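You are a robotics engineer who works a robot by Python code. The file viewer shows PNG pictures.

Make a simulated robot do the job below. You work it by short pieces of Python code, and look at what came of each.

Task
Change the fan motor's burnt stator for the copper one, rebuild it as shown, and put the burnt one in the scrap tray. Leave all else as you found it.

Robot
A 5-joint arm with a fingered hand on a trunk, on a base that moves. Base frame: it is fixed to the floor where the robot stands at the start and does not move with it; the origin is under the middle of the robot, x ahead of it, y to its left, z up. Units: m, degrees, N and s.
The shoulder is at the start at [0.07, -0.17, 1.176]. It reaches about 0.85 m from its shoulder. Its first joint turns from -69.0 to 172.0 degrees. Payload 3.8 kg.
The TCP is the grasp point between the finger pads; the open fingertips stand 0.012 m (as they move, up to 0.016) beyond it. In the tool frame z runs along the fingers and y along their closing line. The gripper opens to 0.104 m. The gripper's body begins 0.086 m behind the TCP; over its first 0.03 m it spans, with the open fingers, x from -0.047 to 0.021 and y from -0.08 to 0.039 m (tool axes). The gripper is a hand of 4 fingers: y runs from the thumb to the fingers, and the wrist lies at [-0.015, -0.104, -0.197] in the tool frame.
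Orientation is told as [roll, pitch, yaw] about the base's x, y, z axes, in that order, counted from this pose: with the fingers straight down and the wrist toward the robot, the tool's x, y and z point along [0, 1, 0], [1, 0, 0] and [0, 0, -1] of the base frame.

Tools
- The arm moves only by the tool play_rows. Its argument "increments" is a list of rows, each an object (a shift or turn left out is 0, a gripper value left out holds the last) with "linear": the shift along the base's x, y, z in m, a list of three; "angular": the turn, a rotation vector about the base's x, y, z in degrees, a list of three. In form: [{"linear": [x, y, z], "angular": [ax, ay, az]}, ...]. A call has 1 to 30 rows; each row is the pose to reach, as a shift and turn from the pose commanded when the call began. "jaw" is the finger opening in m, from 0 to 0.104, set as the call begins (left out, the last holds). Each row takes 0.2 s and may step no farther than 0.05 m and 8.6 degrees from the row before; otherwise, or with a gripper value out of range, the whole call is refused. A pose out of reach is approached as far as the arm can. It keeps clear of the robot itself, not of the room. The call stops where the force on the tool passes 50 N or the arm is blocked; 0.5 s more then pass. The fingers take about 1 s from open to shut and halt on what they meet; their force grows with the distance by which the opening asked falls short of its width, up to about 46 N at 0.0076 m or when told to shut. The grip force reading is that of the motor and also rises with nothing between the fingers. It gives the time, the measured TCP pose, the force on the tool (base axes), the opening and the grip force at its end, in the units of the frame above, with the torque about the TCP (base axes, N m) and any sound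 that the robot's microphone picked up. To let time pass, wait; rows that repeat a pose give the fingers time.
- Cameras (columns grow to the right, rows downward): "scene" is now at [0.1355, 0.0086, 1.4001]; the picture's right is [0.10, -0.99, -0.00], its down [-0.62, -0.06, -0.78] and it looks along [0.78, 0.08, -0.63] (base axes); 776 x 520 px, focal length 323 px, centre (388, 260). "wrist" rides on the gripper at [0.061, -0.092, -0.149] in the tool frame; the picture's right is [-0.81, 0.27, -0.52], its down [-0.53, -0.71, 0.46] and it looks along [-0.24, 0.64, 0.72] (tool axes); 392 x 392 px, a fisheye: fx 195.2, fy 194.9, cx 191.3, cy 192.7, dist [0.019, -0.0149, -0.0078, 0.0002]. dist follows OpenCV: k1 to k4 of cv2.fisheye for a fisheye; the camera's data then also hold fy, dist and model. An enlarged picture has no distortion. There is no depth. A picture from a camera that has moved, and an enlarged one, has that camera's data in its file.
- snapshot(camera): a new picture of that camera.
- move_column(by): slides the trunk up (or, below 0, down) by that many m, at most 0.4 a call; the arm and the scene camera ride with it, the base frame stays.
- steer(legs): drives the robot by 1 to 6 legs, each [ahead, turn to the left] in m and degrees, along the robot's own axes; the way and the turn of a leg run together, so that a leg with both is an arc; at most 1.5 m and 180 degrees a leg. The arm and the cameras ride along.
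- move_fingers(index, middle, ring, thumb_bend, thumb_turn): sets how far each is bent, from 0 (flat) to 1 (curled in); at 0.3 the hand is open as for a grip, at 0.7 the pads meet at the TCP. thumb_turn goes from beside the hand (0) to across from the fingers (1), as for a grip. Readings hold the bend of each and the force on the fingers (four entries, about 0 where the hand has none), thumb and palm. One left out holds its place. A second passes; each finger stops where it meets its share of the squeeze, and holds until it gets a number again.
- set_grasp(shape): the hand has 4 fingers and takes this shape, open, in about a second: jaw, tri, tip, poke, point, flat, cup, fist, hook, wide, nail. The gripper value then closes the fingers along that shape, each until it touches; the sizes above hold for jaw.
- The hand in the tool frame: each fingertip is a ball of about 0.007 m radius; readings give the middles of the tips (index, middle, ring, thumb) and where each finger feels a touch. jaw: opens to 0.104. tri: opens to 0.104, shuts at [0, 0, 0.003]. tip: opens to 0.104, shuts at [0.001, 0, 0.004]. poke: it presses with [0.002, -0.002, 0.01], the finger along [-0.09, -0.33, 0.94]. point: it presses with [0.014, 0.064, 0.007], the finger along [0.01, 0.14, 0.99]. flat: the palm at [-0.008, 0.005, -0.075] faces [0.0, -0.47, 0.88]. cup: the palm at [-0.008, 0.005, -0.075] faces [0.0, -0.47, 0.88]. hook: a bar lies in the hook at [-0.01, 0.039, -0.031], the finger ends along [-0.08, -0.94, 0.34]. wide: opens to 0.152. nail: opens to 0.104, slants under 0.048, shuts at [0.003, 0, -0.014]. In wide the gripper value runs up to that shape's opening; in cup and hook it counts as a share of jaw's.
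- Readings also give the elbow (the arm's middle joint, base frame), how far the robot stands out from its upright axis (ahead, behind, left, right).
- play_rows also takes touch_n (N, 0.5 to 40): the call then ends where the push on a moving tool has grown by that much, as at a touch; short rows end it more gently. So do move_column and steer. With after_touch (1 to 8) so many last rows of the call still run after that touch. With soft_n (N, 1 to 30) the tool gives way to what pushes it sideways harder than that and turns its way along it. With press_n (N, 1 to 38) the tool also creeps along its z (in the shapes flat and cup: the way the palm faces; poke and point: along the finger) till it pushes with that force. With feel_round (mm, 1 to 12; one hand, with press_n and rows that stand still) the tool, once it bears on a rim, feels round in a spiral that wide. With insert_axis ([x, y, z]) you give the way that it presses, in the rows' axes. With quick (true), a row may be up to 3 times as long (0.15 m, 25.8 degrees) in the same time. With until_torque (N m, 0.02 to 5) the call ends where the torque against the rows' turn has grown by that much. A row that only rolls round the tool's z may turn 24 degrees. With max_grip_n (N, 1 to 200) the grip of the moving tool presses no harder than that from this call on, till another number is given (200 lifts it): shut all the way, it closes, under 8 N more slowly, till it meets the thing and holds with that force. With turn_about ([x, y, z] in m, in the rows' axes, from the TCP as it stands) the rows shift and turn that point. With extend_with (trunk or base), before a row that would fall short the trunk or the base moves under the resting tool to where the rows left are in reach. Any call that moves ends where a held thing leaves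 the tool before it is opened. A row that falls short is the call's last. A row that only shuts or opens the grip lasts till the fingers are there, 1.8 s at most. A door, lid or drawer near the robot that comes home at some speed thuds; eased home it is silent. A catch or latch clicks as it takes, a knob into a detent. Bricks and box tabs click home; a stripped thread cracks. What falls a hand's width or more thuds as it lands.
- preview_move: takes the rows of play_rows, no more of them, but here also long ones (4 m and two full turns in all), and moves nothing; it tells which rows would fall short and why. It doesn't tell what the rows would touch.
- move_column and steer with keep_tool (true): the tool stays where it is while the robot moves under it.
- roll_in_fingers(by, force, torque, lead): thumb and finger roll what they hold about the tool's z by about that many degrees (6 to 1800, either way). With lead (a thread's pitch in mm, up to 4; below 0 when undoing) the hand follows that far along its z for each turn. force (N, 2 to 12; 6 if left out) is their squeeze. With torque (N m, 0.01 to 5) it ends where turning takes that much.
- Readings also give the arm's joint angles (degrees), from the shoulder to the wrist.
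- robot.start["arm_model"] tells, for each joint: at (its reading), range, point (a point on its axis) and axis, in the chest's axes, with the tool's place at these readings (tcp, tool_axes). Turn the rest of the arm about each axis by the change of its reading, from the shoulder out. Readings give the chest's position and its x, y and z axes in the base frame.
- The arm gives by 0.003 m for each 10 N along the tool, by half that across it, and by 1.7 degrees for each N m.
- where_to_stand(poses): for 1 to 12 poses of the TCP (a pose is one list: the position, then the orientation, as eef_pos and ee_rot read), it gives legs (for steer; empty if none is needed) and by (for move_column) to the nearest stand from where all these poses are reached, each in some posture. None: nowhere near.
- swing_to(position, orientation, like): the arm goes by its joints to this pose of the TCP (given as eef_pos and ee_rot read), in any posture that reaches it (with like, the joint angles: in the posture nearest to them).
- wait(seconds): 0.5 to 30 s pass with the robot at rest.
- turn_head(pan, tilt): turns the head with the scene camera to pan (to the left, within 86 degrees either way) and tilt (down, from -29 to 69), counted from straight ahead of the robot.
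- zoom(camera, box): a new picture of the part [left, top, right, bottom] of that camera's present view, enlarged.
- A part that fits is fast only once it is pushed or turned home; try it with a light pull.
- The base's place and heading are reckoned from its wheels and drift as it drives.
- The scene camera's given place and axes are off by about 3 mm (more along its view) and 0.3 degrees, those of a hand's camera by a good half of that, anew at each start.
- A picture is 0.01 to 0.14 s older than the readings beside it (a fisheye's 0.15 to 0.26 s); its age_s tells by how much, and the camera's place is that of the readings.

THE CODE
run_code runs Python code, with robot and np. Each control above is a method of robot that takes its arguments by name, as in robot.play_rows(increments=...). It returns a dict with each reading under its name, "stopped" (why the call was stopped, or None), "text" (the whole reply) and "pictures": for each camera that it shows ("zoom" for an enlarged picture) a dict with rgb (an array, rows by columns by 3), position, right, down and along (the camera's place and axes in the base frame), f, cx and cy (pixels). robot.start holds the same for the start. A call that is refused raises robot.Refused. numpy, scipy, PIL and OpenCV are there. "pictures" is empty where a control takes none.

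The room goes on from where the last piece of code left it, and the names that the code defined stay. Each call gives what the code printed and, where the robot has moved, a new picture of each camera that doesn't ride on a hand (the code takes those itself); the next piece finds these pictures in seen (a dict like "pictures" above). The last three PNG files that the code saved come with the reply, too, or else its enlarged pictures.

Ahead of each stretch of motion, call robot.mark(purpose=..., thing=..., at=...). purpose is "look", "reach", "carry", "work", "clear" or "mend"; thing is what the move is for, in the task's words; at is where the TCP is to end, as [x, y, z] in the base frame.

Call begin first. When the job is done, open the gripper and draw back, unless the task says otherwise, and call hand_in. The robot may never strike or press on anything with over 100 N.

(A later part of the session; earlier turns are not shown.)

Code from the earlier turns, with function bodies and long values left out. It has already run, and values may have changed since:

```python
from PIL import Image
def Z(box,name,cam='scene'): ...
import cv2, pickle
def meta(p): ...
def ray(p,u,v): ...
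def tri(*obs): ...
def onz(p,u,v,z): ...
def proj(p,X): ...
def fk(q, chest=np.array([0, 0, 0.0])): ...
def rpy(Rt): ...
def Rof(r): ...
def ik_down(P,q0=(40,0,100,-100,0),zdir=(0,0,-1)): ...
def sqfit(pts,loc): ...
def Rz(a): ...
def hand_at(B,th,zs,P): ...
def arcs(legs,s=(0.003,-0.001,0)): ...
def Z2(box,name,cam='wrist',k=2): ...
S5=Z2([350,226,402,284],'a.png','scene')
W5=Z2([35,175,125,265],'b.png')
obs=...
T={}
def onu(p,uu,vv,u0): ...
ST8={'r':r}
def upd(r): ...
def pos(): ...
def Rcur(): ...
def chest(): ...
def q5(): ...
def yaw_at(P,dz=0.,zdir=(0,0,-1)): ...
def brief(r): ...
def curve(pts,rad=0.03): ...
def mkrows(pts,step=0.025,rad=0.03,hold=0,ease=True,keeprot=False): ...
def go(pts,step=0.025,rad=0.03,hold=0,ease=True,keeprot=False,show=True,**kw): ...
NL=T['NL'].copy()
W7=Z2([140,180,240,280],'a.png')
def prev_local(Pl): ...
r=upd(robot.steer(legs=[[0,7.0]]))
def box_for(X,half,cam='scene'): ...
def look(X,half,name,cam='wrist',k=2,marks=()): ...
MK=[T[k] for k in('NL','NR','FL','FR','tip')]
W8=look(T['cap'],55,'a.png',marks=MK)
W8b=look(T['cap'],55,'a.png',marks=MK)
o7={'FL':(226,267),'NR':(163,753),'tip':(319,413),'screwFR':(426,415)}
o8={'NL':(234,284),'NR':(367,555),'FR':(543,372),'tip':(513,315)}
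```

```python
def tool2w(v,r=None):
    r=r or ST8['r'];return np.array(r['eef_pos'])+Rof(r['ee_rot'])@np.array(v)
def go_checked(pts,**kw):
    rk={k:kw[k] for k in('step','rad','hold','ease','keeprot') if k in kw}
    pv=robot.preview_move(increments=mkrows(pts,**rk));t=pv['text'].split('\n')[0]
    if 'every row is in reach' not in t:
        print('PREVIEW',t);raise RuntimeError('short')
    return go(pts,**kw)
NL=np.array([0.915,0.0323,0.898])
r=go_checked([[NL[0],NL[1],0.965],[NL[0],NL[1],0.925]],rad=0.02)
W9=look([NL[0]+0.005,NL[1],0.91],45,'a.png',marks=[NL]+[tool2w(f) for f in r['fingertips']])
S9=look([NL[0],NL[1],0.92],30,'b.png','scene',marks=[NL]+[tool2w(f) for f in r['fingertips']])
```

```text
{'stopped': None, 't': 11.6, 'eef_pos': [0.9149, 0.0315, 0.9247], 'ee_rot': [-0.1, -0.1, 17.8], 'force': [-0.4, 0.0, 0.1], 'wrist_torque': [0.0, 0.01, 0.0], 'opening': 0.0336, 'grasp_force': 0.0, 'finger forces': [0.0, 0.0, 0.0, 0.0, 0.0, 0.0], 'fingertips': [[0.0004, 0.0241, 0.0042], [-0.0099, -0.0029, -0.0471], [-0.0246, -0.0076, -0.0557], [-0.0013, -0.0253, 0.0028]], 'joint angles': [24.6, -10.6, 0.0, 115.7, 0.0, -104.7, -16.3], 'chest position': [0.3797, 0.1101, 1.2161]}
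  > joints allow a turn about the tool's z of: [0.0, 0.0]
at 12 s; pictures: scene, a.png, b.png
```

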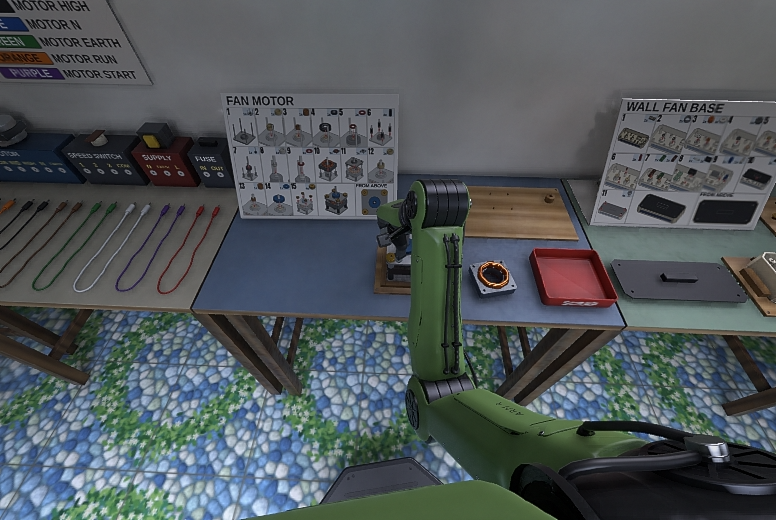

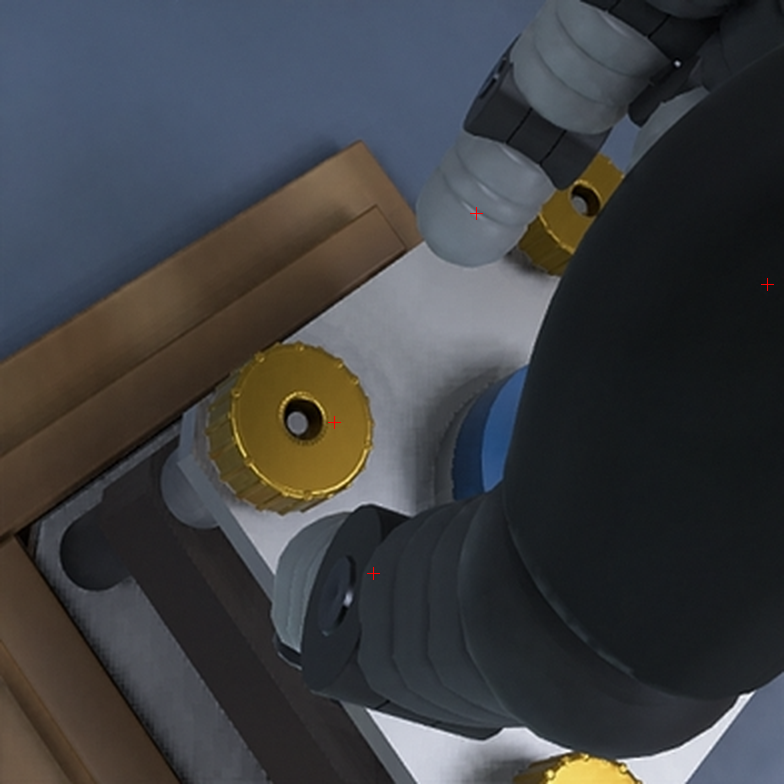

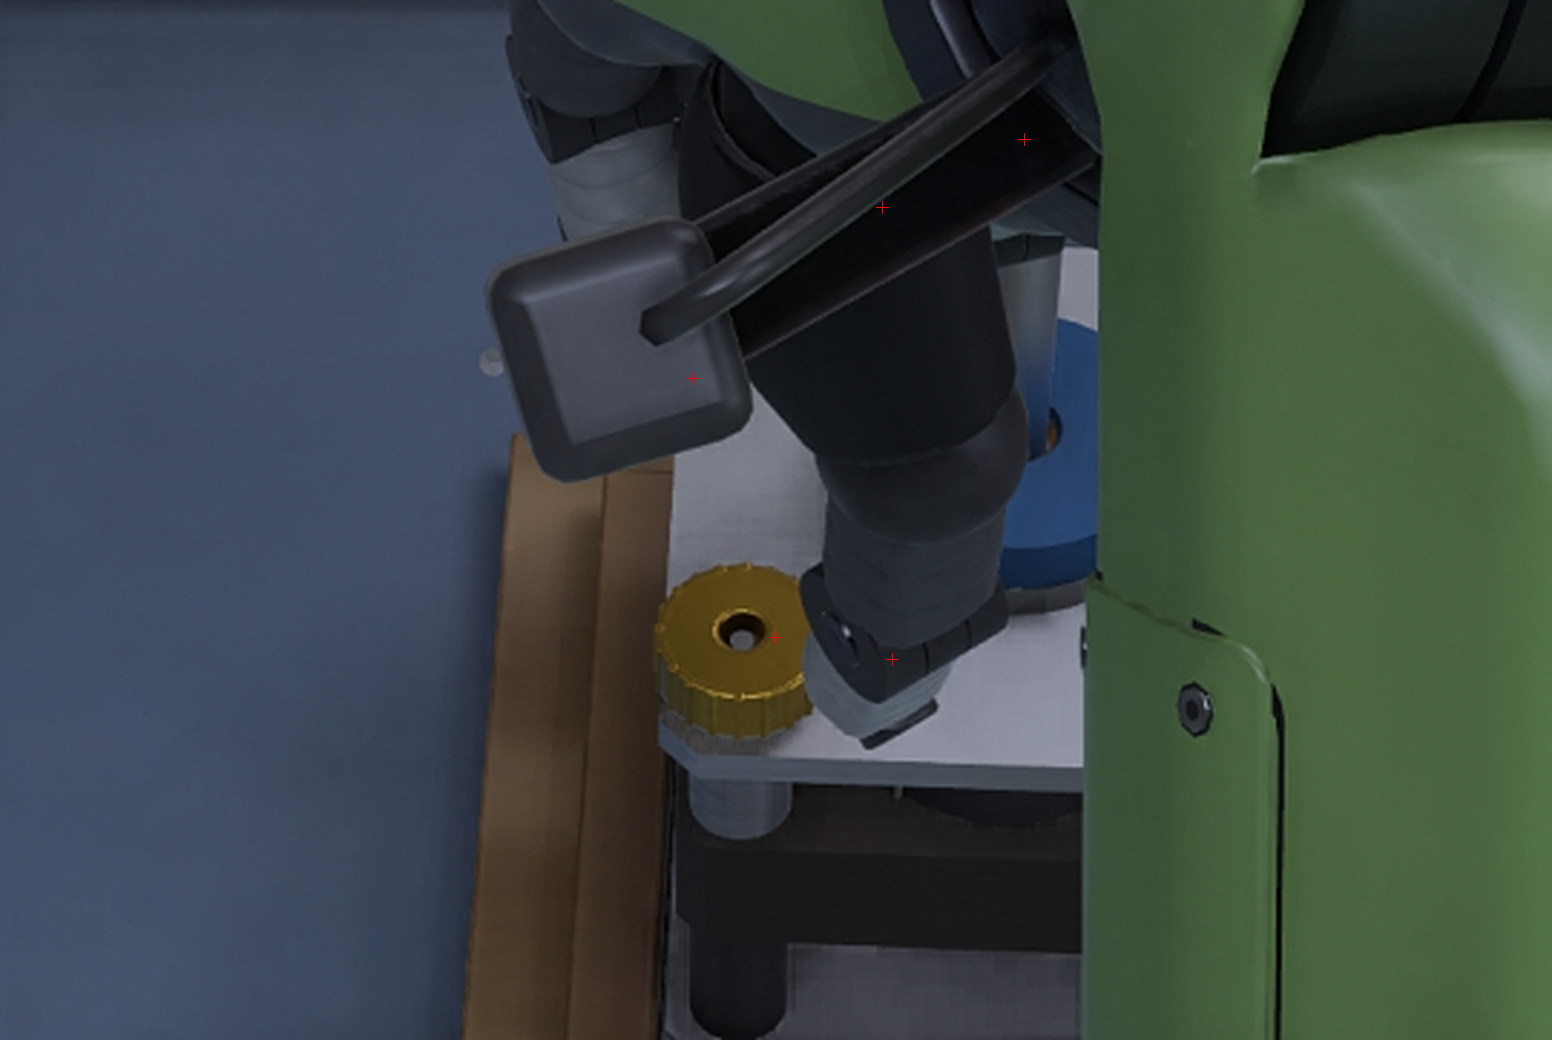

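```python
print(meta(W9),meta(S9))
print('W8+W9',tri((W8,234,284),(W9,302,419)))
print('S9+W9',tri((S9,741,627),(W9,302,419)))
print('S9+W8',tri((S9,741,627),(W8,234,284)))
for z in(0.893,0.896,0.899): print(z,onz(W9,302,419,z),onz(W8,234,284,z),onz(S9,741,627,z))
Rt=Rcur();print('cam in tool',Rt.T@(W9['position']-pos()),Rt.T@W9['right'],Rt.T@W9['down'],Rt.T@W9['along'])
```

```text
{'position': array([0.8089, 0.0624, 1.0748]), 'right': array([ 0.5076, -0.6878,  0.5189]), 'down': array([-0.5172, -0.7249, -0.4549]), 'along': array([ 0.6891, -0.0375, -0.7237]), 'f': 1561.8, 'cx': 466.5, 'cy': 55.7, 'age_s': 0.186} {'position': array([0.5035, 0.0994, 1.4213]), 'right': array([-0.137 , -0.9906, -0.0001]), 'down': array([-0.7809,  0.1081, -0.6152]), 'along': array([ 0.6094, -0.0842, -0.7884]), 'f': 5571.2, 'cx': 690.3, 'cy': 692.9, 'age_s': 0.094}
W8+W9 (array([0.9184, 0.0322, 0.8884]), [2.05, 2.05])
S9+W9 (array([0.8977, 0.0392, 0.9224]), [0.16, 0.16])
S9+W8 (array([0.9123, 0.0353, 0.9049]), [1.72, 1.72])
0.893 [0.9149 0.0349 0.893 ] [0.9173 0.0311 0.893 ] [0.9211 0.0355 0.893 ]
0.896 [0.9131 0.0354 0.896 ] [0.9162 0.0317 0.896 ] [0.9187 0.0359 0.896 ]
0.899 [0.9114 0.0358 0.899 ] [0.9151 0.0323 0.899 ] [0.9163 0.0362 0.899 ]
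cam in tool [ 0.0616 -0.0912 -0.1504] [-0.8109  0.2739 -0.517 ] [-0.5313 -0.7148  0.4546] [-0.2451  0.6434  0.7253]
at 12 s; pictures: none, as the robot has not moved
```

```python
r=upd(robot.wait(seconds=0.5));brief(r)
NL=np.array([0.9135,0.0355,0.896])
W9=look([0.92,0.0323,0.91],45,'a.png',marks=[NL]+[tool2w(f) for f in r['fingertips']])
print(meta(W9))
```

```text
{'stopped': None, 't': 12.1, 'eef_pos': [0.915, 0.0314, 0.9251], 'ee_rot': [-0.1, 0.0, 17.7], 'force': [0.3, -0.4, 1.1], 'wrist_torque': [-0.01, -0.01, 0.05], 'opening': 0.0336, 'grasp_force': 0.0, 'finger forces': [0.1, 0.0, 0.1, 0.1, 0.0, 0.0], 'fingertips': [[0.0004, 0.0241, 0.0042], [-0.0099, -0.0029, -0.0471], [-0.0246, -0.0076, -0.0557], [-0.0013, -0.0253, 0.0028]], 'joint angles': [24.6, -10.6, 0.0, 115.7, 0.0, -104.7, -16.3], 'chest position': [0.3798, 0.1101, 1.2161]}
  > mean force: [-0.08, -0.06, 0.1]
{'position': array([0.8089, 0.0624, 1.075 ]), 'right': array([ 0.5071, -0.6878,  0.5194]), 'down': array([-0.517 , -0.7249, -0.4552]), 'along': array([ 0.6895, -0.0377, -0.7232]), 'f': 1561.8, 'cx': 466.5, 'cy': 55.7, 'age_s': 0.195}
at 12 s; pictures: scene, a.png
```

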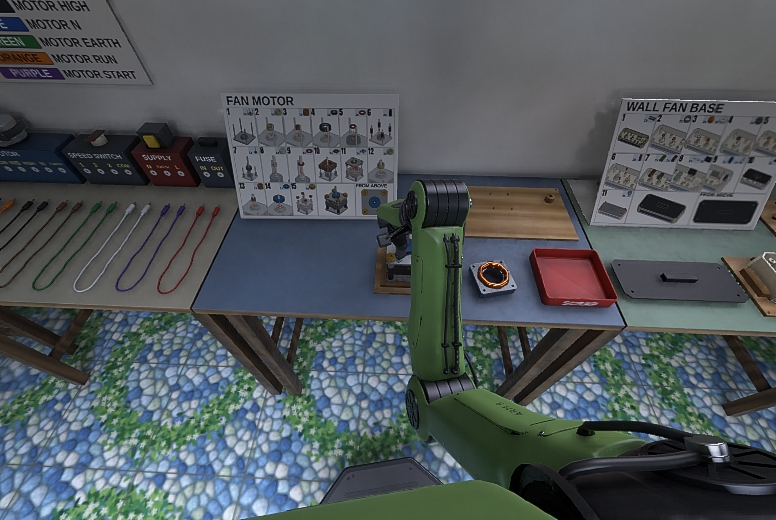

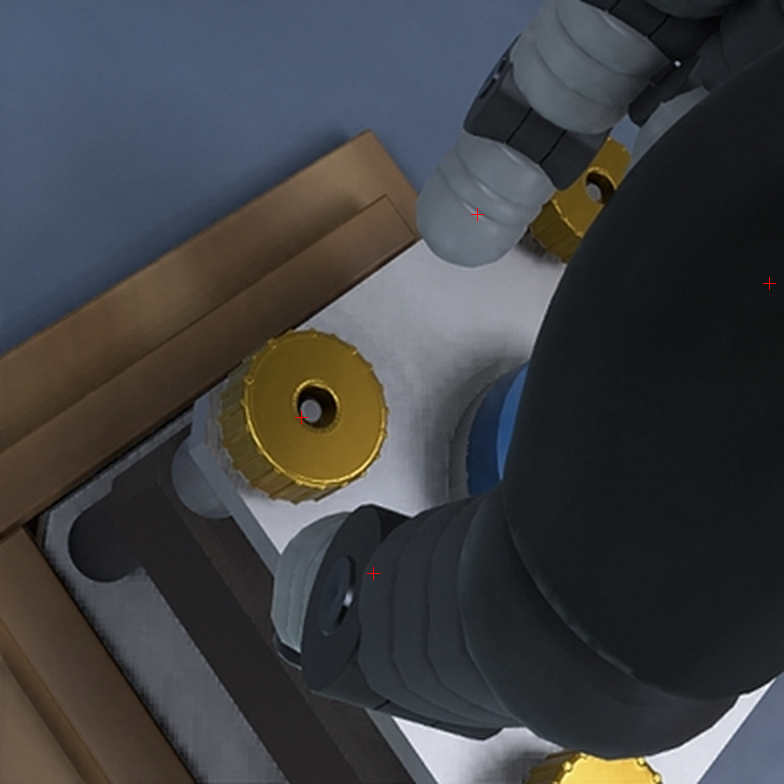

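```python
for z in(0.893,0.896,0.899): print(z,onz(W9,316,407,z),onz(W9,599,184,z),onz(S9,741,627,z))
NL=onz(W9,316,407,0.8965)
robot.mark(purpose='reach',thing='near-left thumb nut',at=[NL[0],NL[1],0.897])
r=go_checked([[NL[0]+0.0005,NL[1],0.912],[NL[0]+0.0005,NL[1],0.897]],step=0.008,rad=0.005,touch_n=3,hold=2)
W10=look([NL[0],NL[1],0.9],40,'a.png',marks=[NL]+[tool2w(f) for f in r['fingertips']])
S10=look([NL[0],NL[1],0.90],30,'b.png','scene',marks=[NL]+[tool2w(f) for f in r['fingertips']])
```

```text
0.893 [0.9179 0.0344 0.893 ] [0.9842 0.0229 0.893 ] [0.9211 0.0355 0.893 ]
0.896 [0.9161 0.0349 0.896 ] [0.9813 0.0235 0.896 ] [0.9187 0.0359 0.896 ]
0.899 [0.9143 0.0354 0.899 ] [0.9784 0.0242 0.899 ] [0.9163 0.0362 0.899 ]
PREVIEW would fall short: row 4, 5, 6, 7 (row 4: the arm would meet the robot's body; short by 0.007 m and 0.0 degrees; the last pose is in reach with the trunk moved by -0.05 m; with extend_with the robot looks for a place from which the rows are in reach)
Traceback (most recent call last):
  File "code22", line 5, in <module>
    r=go_checked([[NL[0]+0.0005,NL[1],0.912],[NL[0]+0.0005,NL[1],0.897]],step=0.008,rad=0.005,touch_n=3,hold=2)
  File "code19", line 8, in go_checked
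    print('PREVIEW',t);raise RuntimeError('short')
                       ^^^^^^^^^^^^^^^^^^^^^^^^^^^
RuntimeError: short
at 12 s; pictures: scene
```

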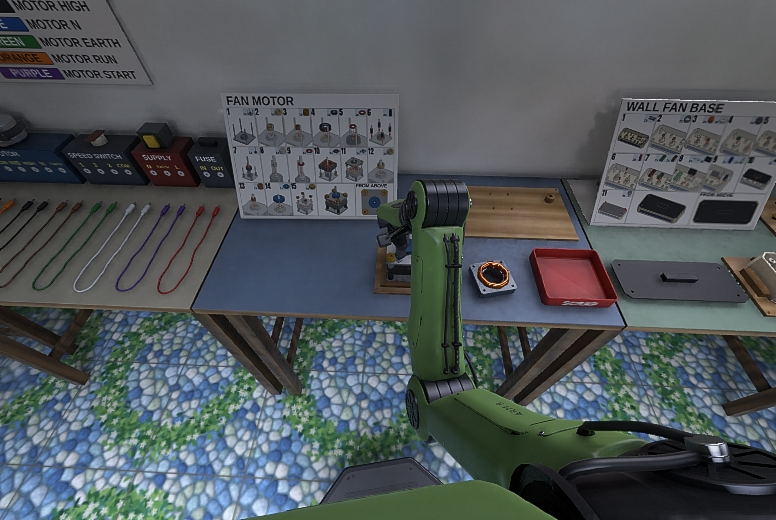

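```python
r=go_checked([[0.916,0.035,0.922]],step=0.008)
r=upd(robot.move_column(by=-0.025,touch_n=3));brief(r)
r=upd(robot.wait(seconds=0.5));brief(r)
W10=look([NL[0],NL[1],0.9],40,'a.png',marks=[NL]+[tool2w(f) for f in r['fingertips']])
S10=look([NL[0],NL[1],0.90],30,'b.png','scene',marks=[NL]+[tool2w(f) for f in r['fingertips']])
```

```text
{'stopped': None, 't': 12.7, 'eef_pos': [0.9163, 0.0347, 0.9224], 'ee_rot': [0.2, -0.2, 17.9], 'force': [-0.4, -0.5, 0.0], 'wrist_torque': [0.0, 0.02, 0.01], 'opening': 0.0336, 'grasp_force': 0.1, 'finger forces': [0.0, 0.0, 0.0, 0.0, 0.0, 0.1], 'fingertips': [[0.0004, 0.0241, 0.0042], [-0.0099, -0.0029, -0.0471], [-0.0246, -0.0076, -0.0557], [-0.0013, -0.0253, 0.0028]], 'joint angles': [24.4, -11.0, 0.0, 115.0, 0.0, -103.8, -16.4], 'chest position': [0.3798, 0.1102, 1.2161]}
  > joints allow a turn about the tool's z of: [0.0, 0.0]
{'stopped': None, 't': 14.8, 'eef_pos': [0.9171, 0.0345, 0.8982], 'ee_rot': [0.1, -0.2, 18.0], 'force': [0.4, -0.4, 0.3], 'wrist_torque': [0.01, 0.01, 0.0], 'opening': 0.0336, 'grasp_force': 0.1, 'finger forces': [0.0, 0.0, 0.0, 0.1, 0.0, 0.0], 'fingertips': [[0.0004, 0.0241, 0.0042], [-0.0099, -0.0029, -0.0471], [-0.0246, -0.0076, -0.0557], [-0.0013, -0.0253, 0.0028]], 'joint angles': [24.5, -11.0, 0.0, 114.9, 0.0, -103.8, -16.4], 'chest position': [0.3797, 0.11, 1.1899]}
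{'stopped': None, 't': 15.3, 'eef_pos': [0.9172, 0.0345, 0.8983], 'ee_rot': [0.2, -0.2, 17.8], 'force': [-0.2, -0.1, 0.1], 'wrist_torque': [-0.04, 0.02, -0.02], 'opening': 0.0336, 'grasp_force': 0.1, 'finger forces': [0.0, 0.0, 0.1, 0.1, 0.1, 0.0], 'fingertips': [[0.0004, 0.0241, 0.0042], [-0.0099, -0.0029, -0.0471], [-0.0246, -0.0076, -0.0557], [-0.0013, -0.0253, 0.0028]], 'joint angles': [24.5, -11.0, 0.0, 114.9, 0.0, -103.8, -16.4], 'chest position': [0.3797, 0.11, 1.1899]}
  > mean force: [-0.21, 0.11, -0.25]
at 15 s; pictures: scene, a.png, b.png
```

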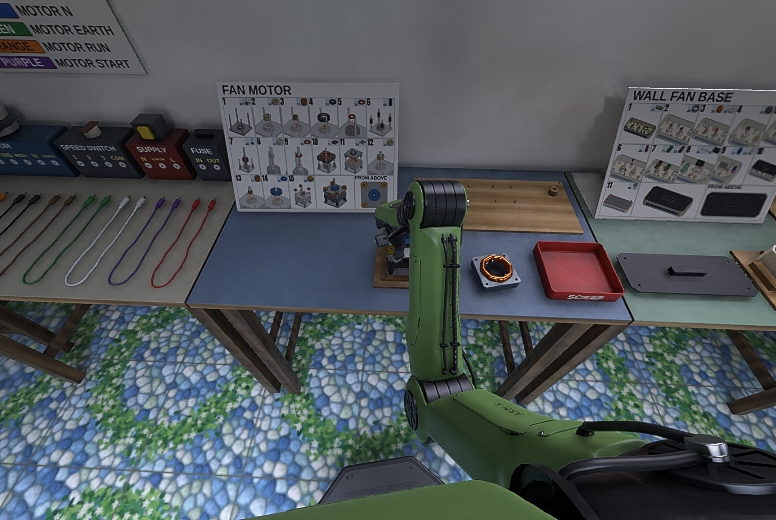

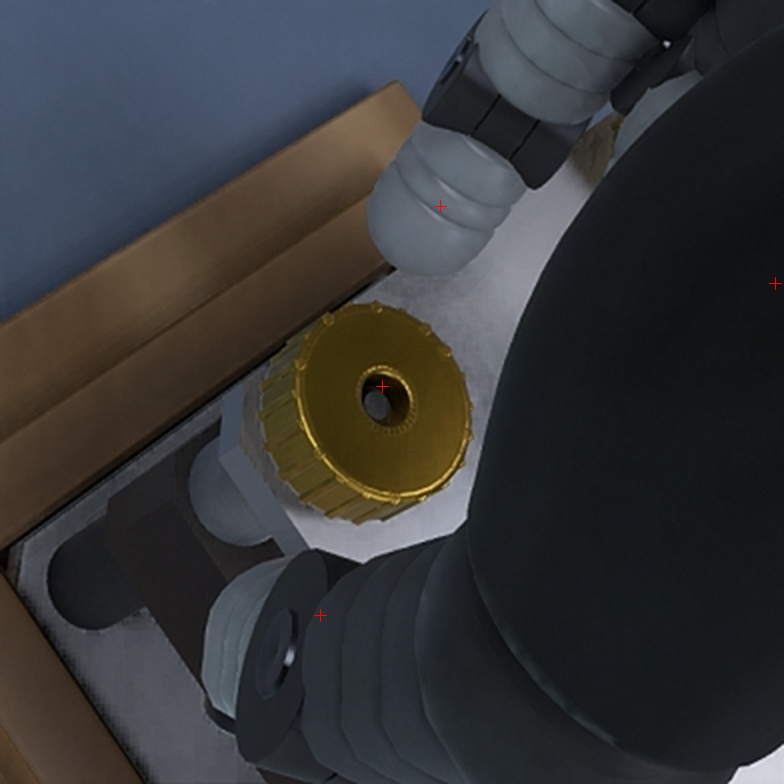

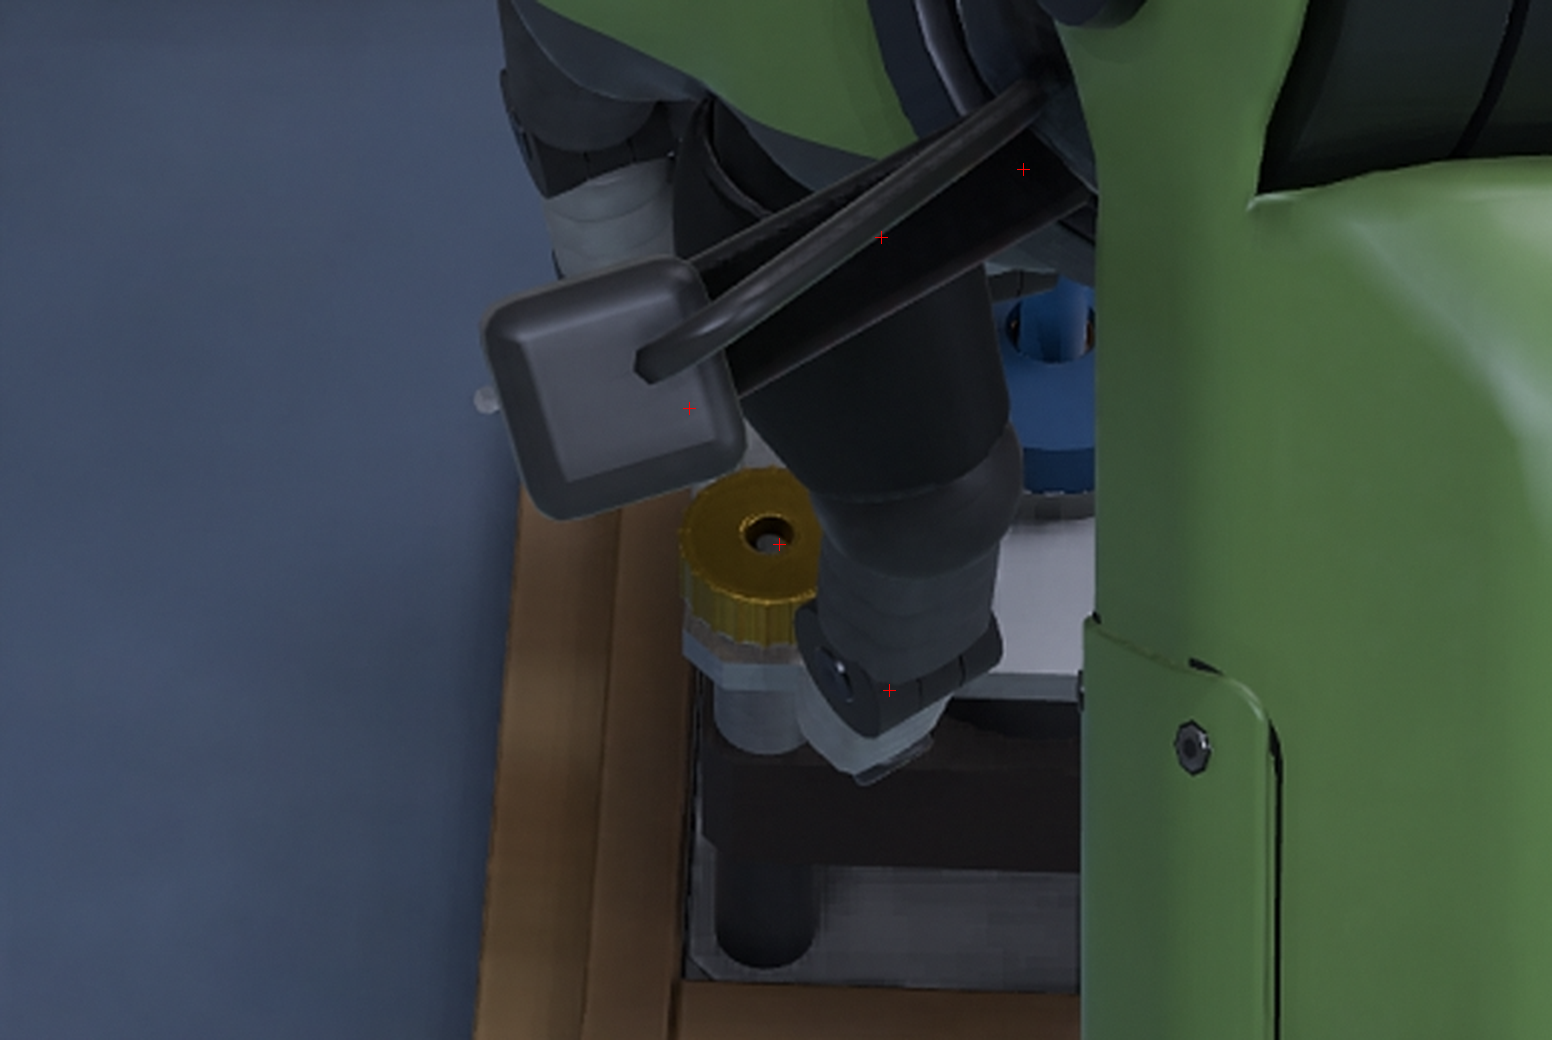

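```python
def intool(X,r=None):
    r=r or ST8['r'];return Rof(r['ee_rot']).T@(np.array(X)-np.array(r['eef_pos']))
print(intool(onz(W10,386,399,0.8965)),intool(onz(W10,396,393,0.8965)),tri((W9,316,407),(W10,386,399)))
robot.mark(purpose='work',thing='near-left thumb nut',at=[NL[0],NL[1],0.897])
r=go([pos()+[-0.0008,0,-0.0015]],keeprot=True,jaw=0.026)
r=upd(robot.roll_in_fingers(by=-360,lead=-1.0));brief(r)
W11=look([NL[0],NL[1],0.9],40,'a.png',marks=[NL]+[tool2w(f) for f in r['fingertips']])
S11=look([NL[0],NL[1],0.90],30,'b.png','scene',marks=[NL]+[tool2w(f) for f in r['fingertips']])
```

```text
[-0.     -0.0022  0.0018] [-0.0009 -0.001   0.0018] (array([0.9155, 0.0344, 0.8965]), [0.68, 0.68])
{'stopped': None, 't': 15.9, 'eef_pos': [0.9169, 0.0354, 0.8953], 'ee_rot': [0.2, -0.2, 17.8], 'force': [3.0, 0.7, 0.0], 'wrist_torque': [-0.01, -0.01, -0.04], 'opening': 0.028, 'grasp_force': 16.2, 'finger forces': [2.4, 0.0, 0.0, 0.1, 0.1, 0.1], 'fingertips': [[0.0012, 0.0187, 0.0029], [-0.0091, -0.0043, -0.0479], [-0.0246, -0.0076, -0.0557], [0.0007, -0.0145, 0.0015]], 'joint angles': [24.2, -11.0, 0.0, 115.0, 0.0, -103.5, -16.5], 'chest position': [0.3799, 0.1101, 1.1899]}
  > touch: [[0.0002, 0.0128, 0.004], -, -, -]
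  > joints allow a turn about the tool's z of: [0.0, 0.0]
{'stopped': 'the wrist has no room to roll', 't': 18.7, 'eef_pos': [0.9184, 0.0356, 0.8959], 'ee_rot': [0.2, -0.1, 18.0], 'force': [1.6, 1.4, 0.8], 'wrist_torque': [0.02, 0.0, -0.01], 'opening': 0.0189, 'grasp_force': 9.2, 'finger forces': [7.6, 0.0, 0.1, 0.0, 6.2, 0.1], 'fingertips': [[-0.0003, 0.0167, 0.0043], [-0.0077, -0.0031, -0.0594], [-0.0261, -0.0045, -0.0654], [0.0014, -0.0127, 0.0014]], 'joint angles': [24.3, -11.0, 0.0, 114.7, 0.0, -103.4, -16.4], 'chest position': [0.3798, 0.1102, 1.1899]}
  > mean force: [1.57, 0.67, 0.44]
  > touch: [[-0.0004, 0.0112, 0.0041], -, -, [0.0007, -0.0073, 0.0039]]
  > fingers rolled: 0.0
  > strokes: 0
at 19 s; pictures: scene, a.png, b.png
```

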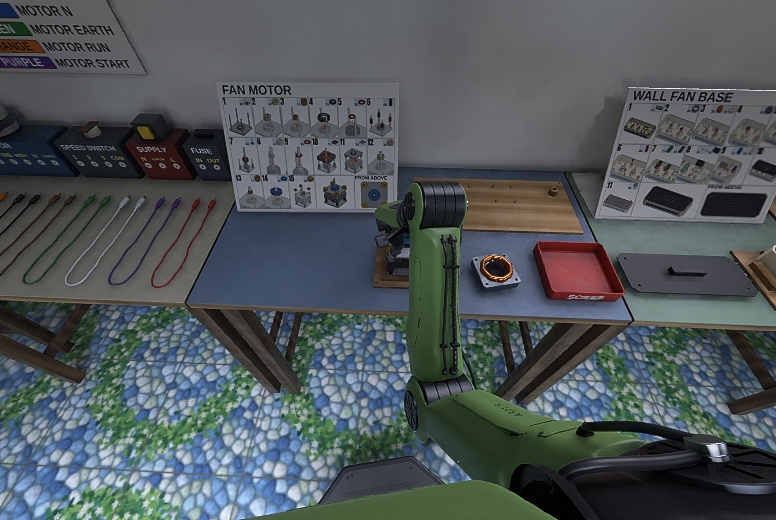

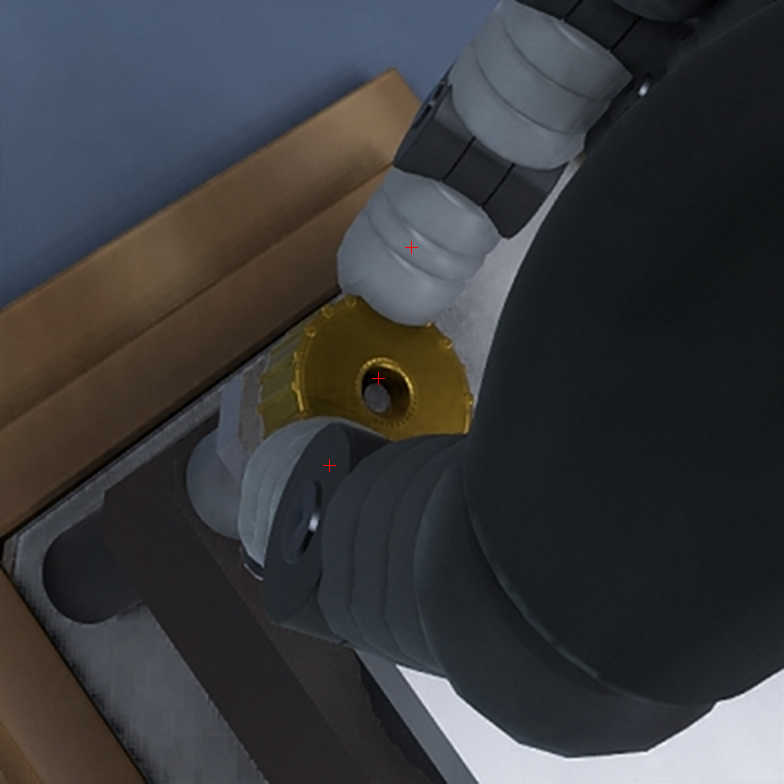

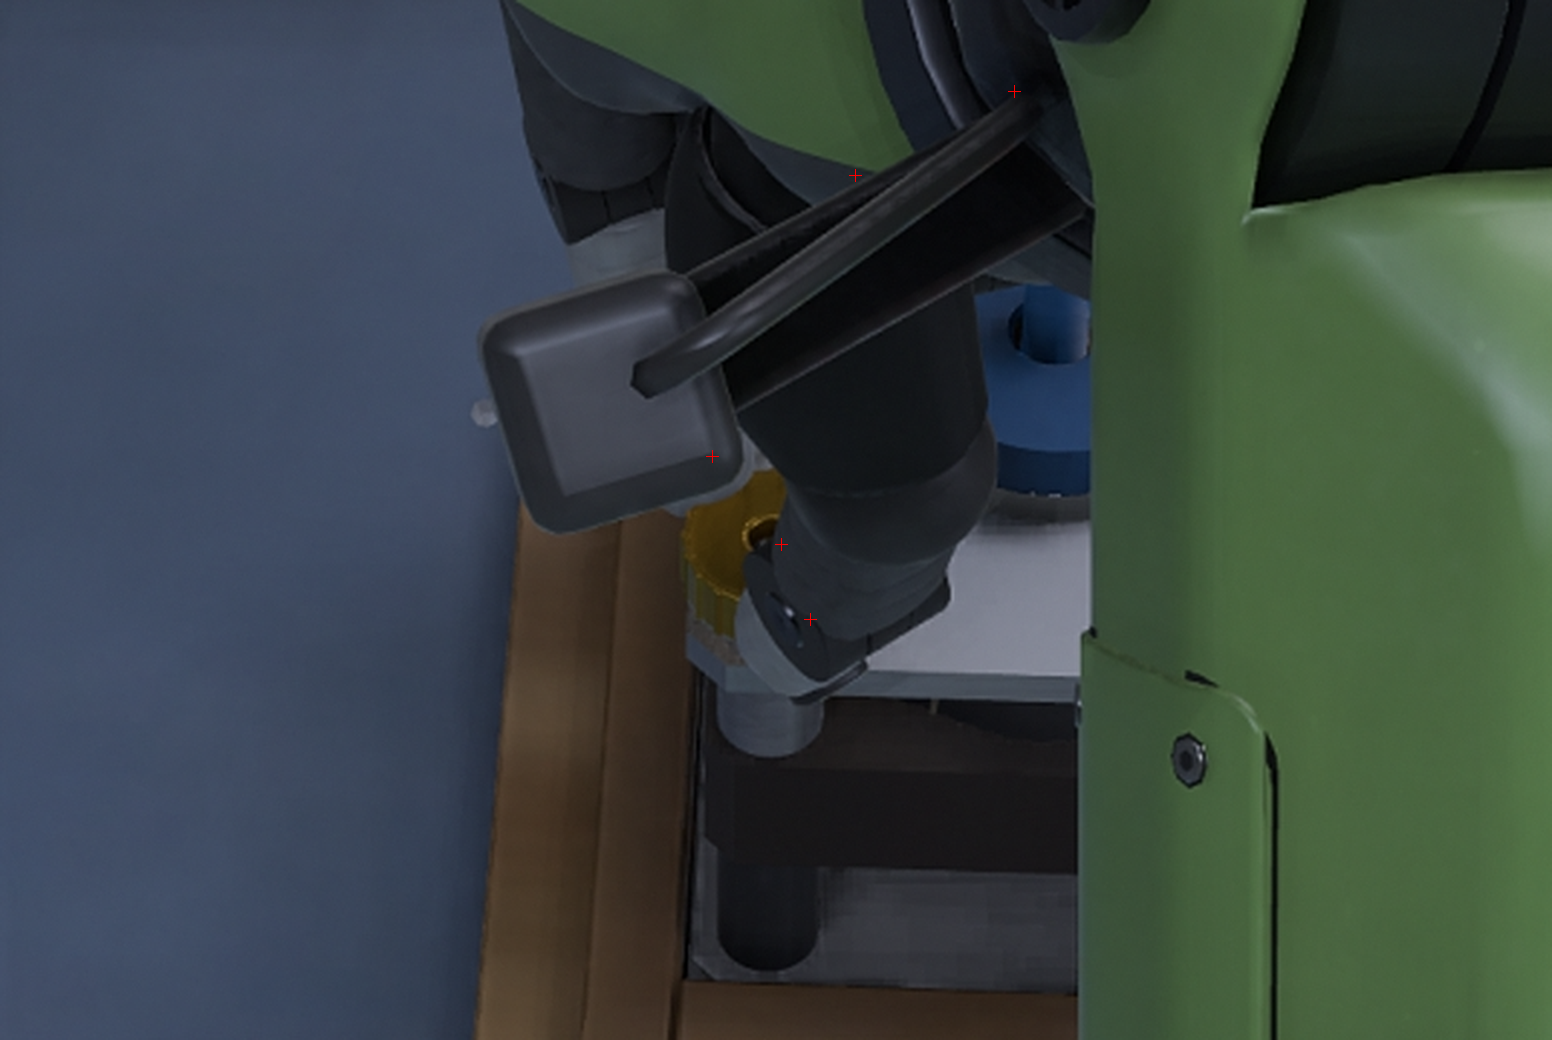

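```python
rows=[{'linear':[0,0,0.001*i]} for i in range(1,6)];rows+=[rows[-1]]*2
r=upd(robot.play_rows(increments=rows,touch_n=4));brief(r)
W12=look([NL[0],NL[1],0.9],40,'a.png',marks=[NL]+[tool2w(f) for f in r['fingertips']])
S12=look([NL[0],NL[1],0.90],30,'b.png','scene',marks=[NL]+[tool2w(f) for f in r['fingertips']])
```

```text
{'stopped': "stopped in row 2: the force on the tool changed by as much as was asked; the commanded pose now lies on the row's line, as far along as the tool got", 't': 19.6, 'eef_pos': [0.9178, 0.0361, 0.8989], 'ee_rot': [0.2, -0.6, 17.9], 'force': [2.2, -4.0, 2.2], 'wrist_torque': [0.08, -0.2, 0.04], 'opening': 0.0132, 'grasp_force': 45.7, 'finger forces': [36.6, 0.0, 0.0, 0.0, 33.8, 0.1], 'fingertips': [[0.0008, 0.0106, 0.003], [-0.0085, -0.0016, -0.0577], [-0.0248, -0.0035, -0.0648], [0.0009, -0.0057, -0.0001]], 'joint angles': [24.5, -11.1, 0.0, 115.1, 0.0, -103.5, -16.4], 'chest position': [0.3783, 0.109, 1.1899]}
  > touch: [[-0.0031, 0.0114, 0.0083], -, -, [-0.0039, -0.0077, 0.0076]]
  > joints allow a turn about the tool's z of: [0.0, 0.0]
  > stopped in row 2: the force on the tool changed by as much as was asked; the commanded pose now lies on the row's line, as far along as the tool got
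at 20 s; pictures: scene, a.png, b.png
```

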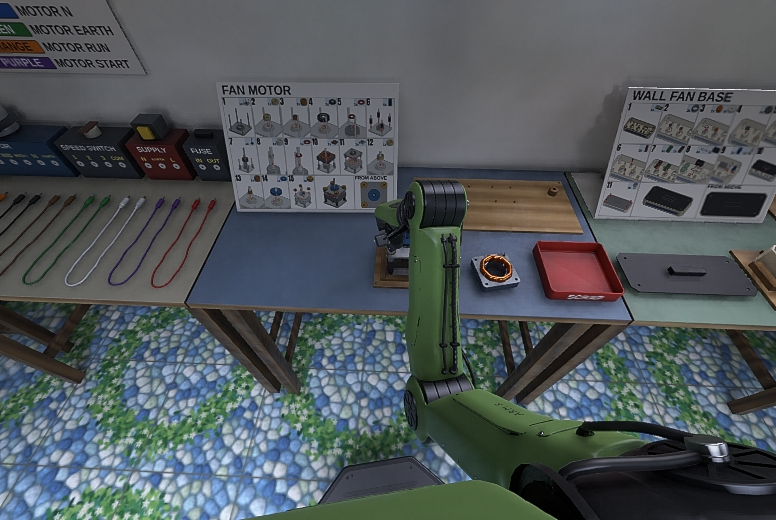

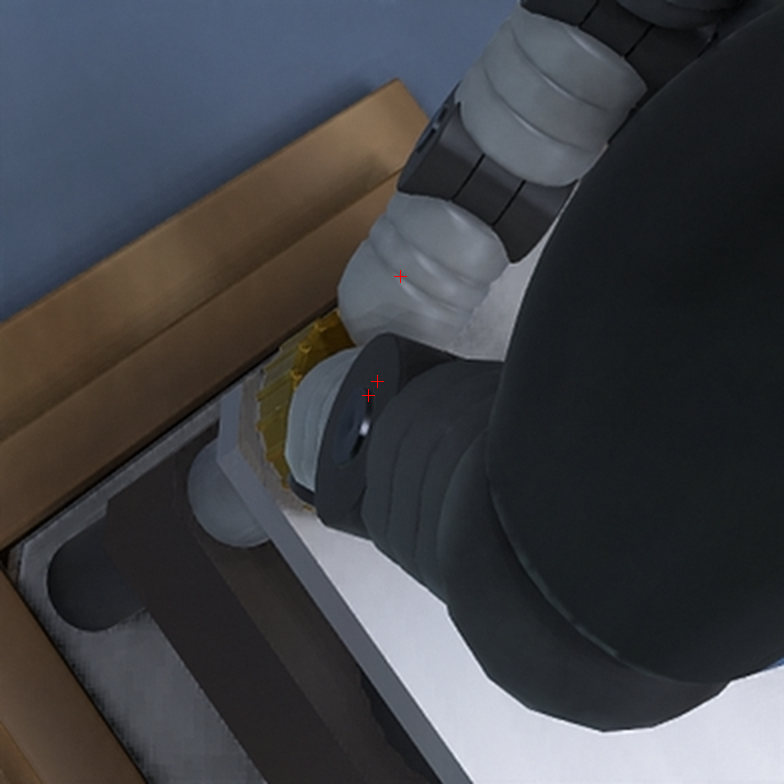

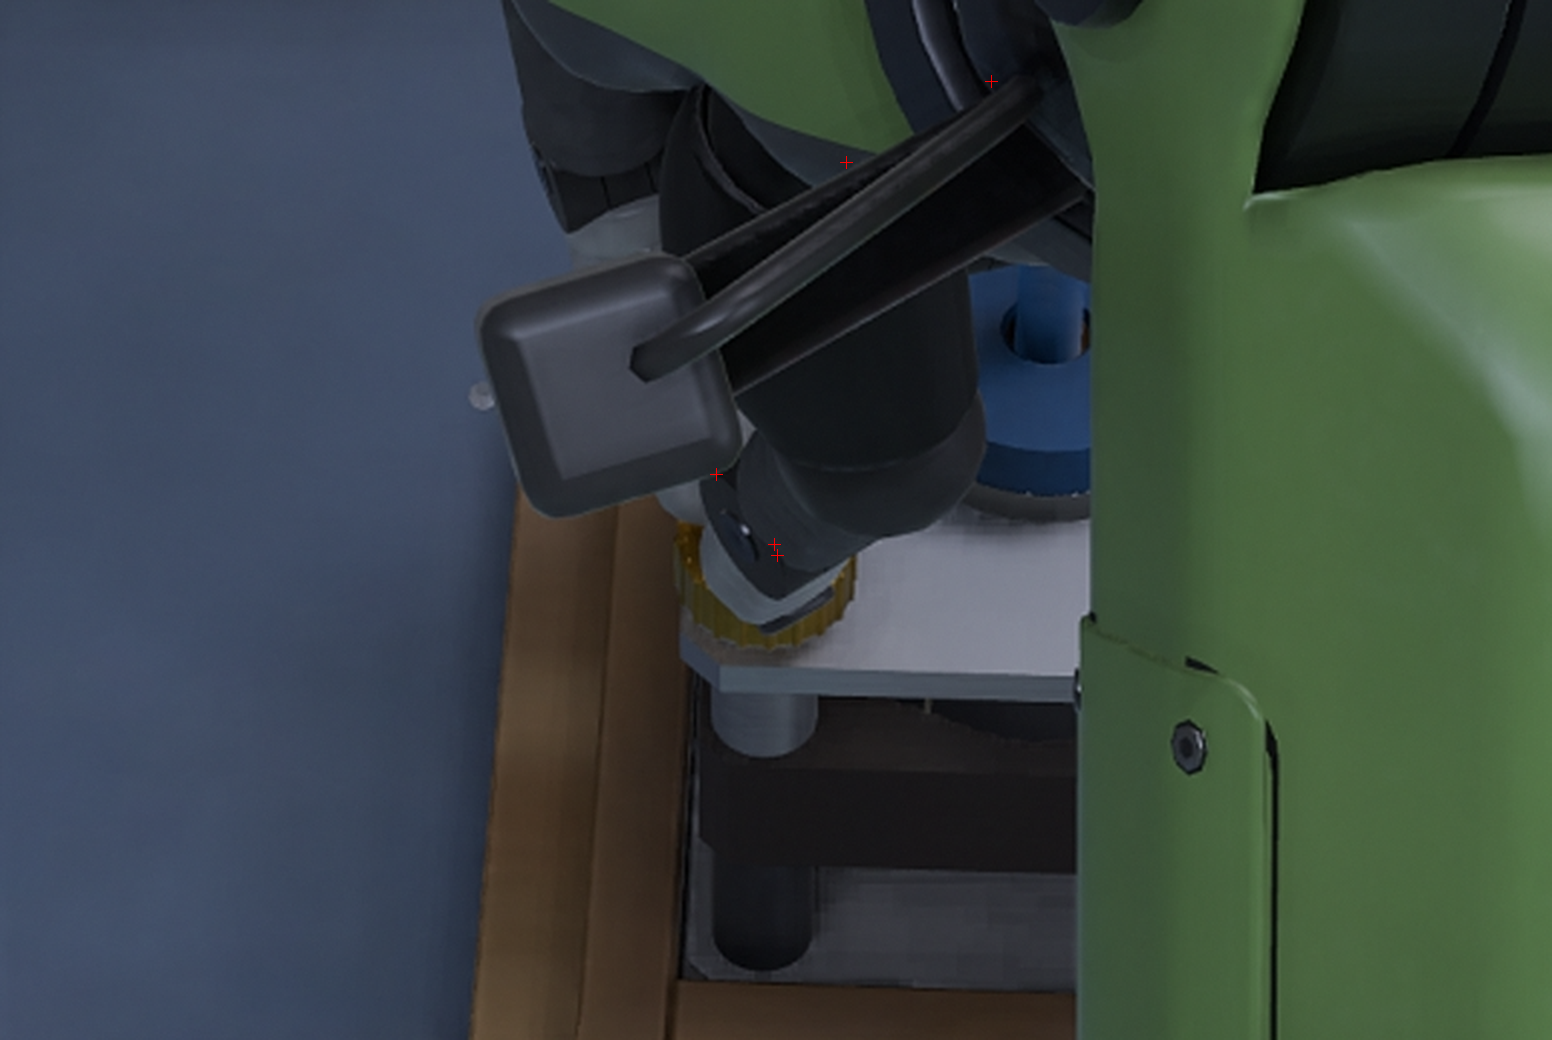

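```python
print(tool2w([-0.0031,0.0114,0.0083]),tool2w([-0.0039,-0.0077,0.0076]))
c=(tool2w([-0.0031,0.0114,0.0083])+tool2w([-0.0039,-0.0077,0.0076]))/2;print(c)
robot.mark(purpose='mend',thing='near-left thumb nut',at=[c[0],c[1],0.891])
r=go([pos()+[0,0,0.001]],keeprot=True,jaw=0.038,max_grip_n=8,hold=1)
r=go_checked([[c[0],c[1],0.898],[c[0],c[1],0.891]],step=0.004,rad=0.002,touch_n=3,hold=3)
W13=look([NL[0],NL[1],0.9],40,'a.png',marks=[c]+[tool2w(f) for f in r['fingertips']])
S13=look([NL[0],NL[1],0.90],30,'b.png','scene',marks=[c]+[tool2w(f) for f in r['fingertips']])
```

```text
[0.9297 0.0367 0.8907] [0.9117 0.0301 0.8912]
[0.9207 0.0334 0.891 ]
{'stopped': None, 't': 20.5, 'eef_pos': [0.9185, 0.0377, 0.8986], 'ee_rot': [0.5, -0.3, 18.0], 'force': [-0.4, 0.8, 0.4], 'wrist_torque': [0.0, 0.01, -0.01], 'opening': 0.0359, 'grasp_force': 0.0, 'finger forces': [0.1, 0.0, 0.0, 0.0, 0.1, 0.0], 'fingertips': [[0.0006, 0.0293, 0.0042], [-0.0087, -0.0033, -0.0517], [-0.0248, -0.0072, -0.0558], [-0.0002, -0.0288, 0.0038]], 'joint angles': [24.7, -11.1, 0.0, 114.7, 0.0, -103.8, -16.4], 'chest position': [0.3796, 0.1099, 1.1909]}
  > joints allow a turn about the tool's z of: [0.0, 0.0]
{'stopped': None, 't': 22.2, 'eef_pos': [0.9199, 0.0313, 0.8929], 'ee_rot': [-0.3, 0.2, 17.8], 'force': [0.0, 0.4, 2.5], 'wrist_torque': [0.02, -0.03, 0.0], 'opening': 0.039, 'grasp_force': 0.0, 'finger forces': [0.1, 0.1, 0.0, 0.0, 0.1, 0.0], 'fingertips': [[0.0001, 0.0256, 0.0035], [-0.0082, -0.0025, -0.0462], [-0.0259, -0.0063, -0.0546], [-0.0001, -0.0268, 0.0035]], 'joint angles': [24.4, -10.4, 0.0, 113.8, 0.0, -102.9, -16.4], 'chest position': [0.3794, 0.1096, 1.191]}
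  > mean force: [-0.06, -0.58, 1.77]
  > joints allow a turn about the tool's z of: [0.0, 0.0]
at 22 s; pictures: scene, a.png, b.png
```

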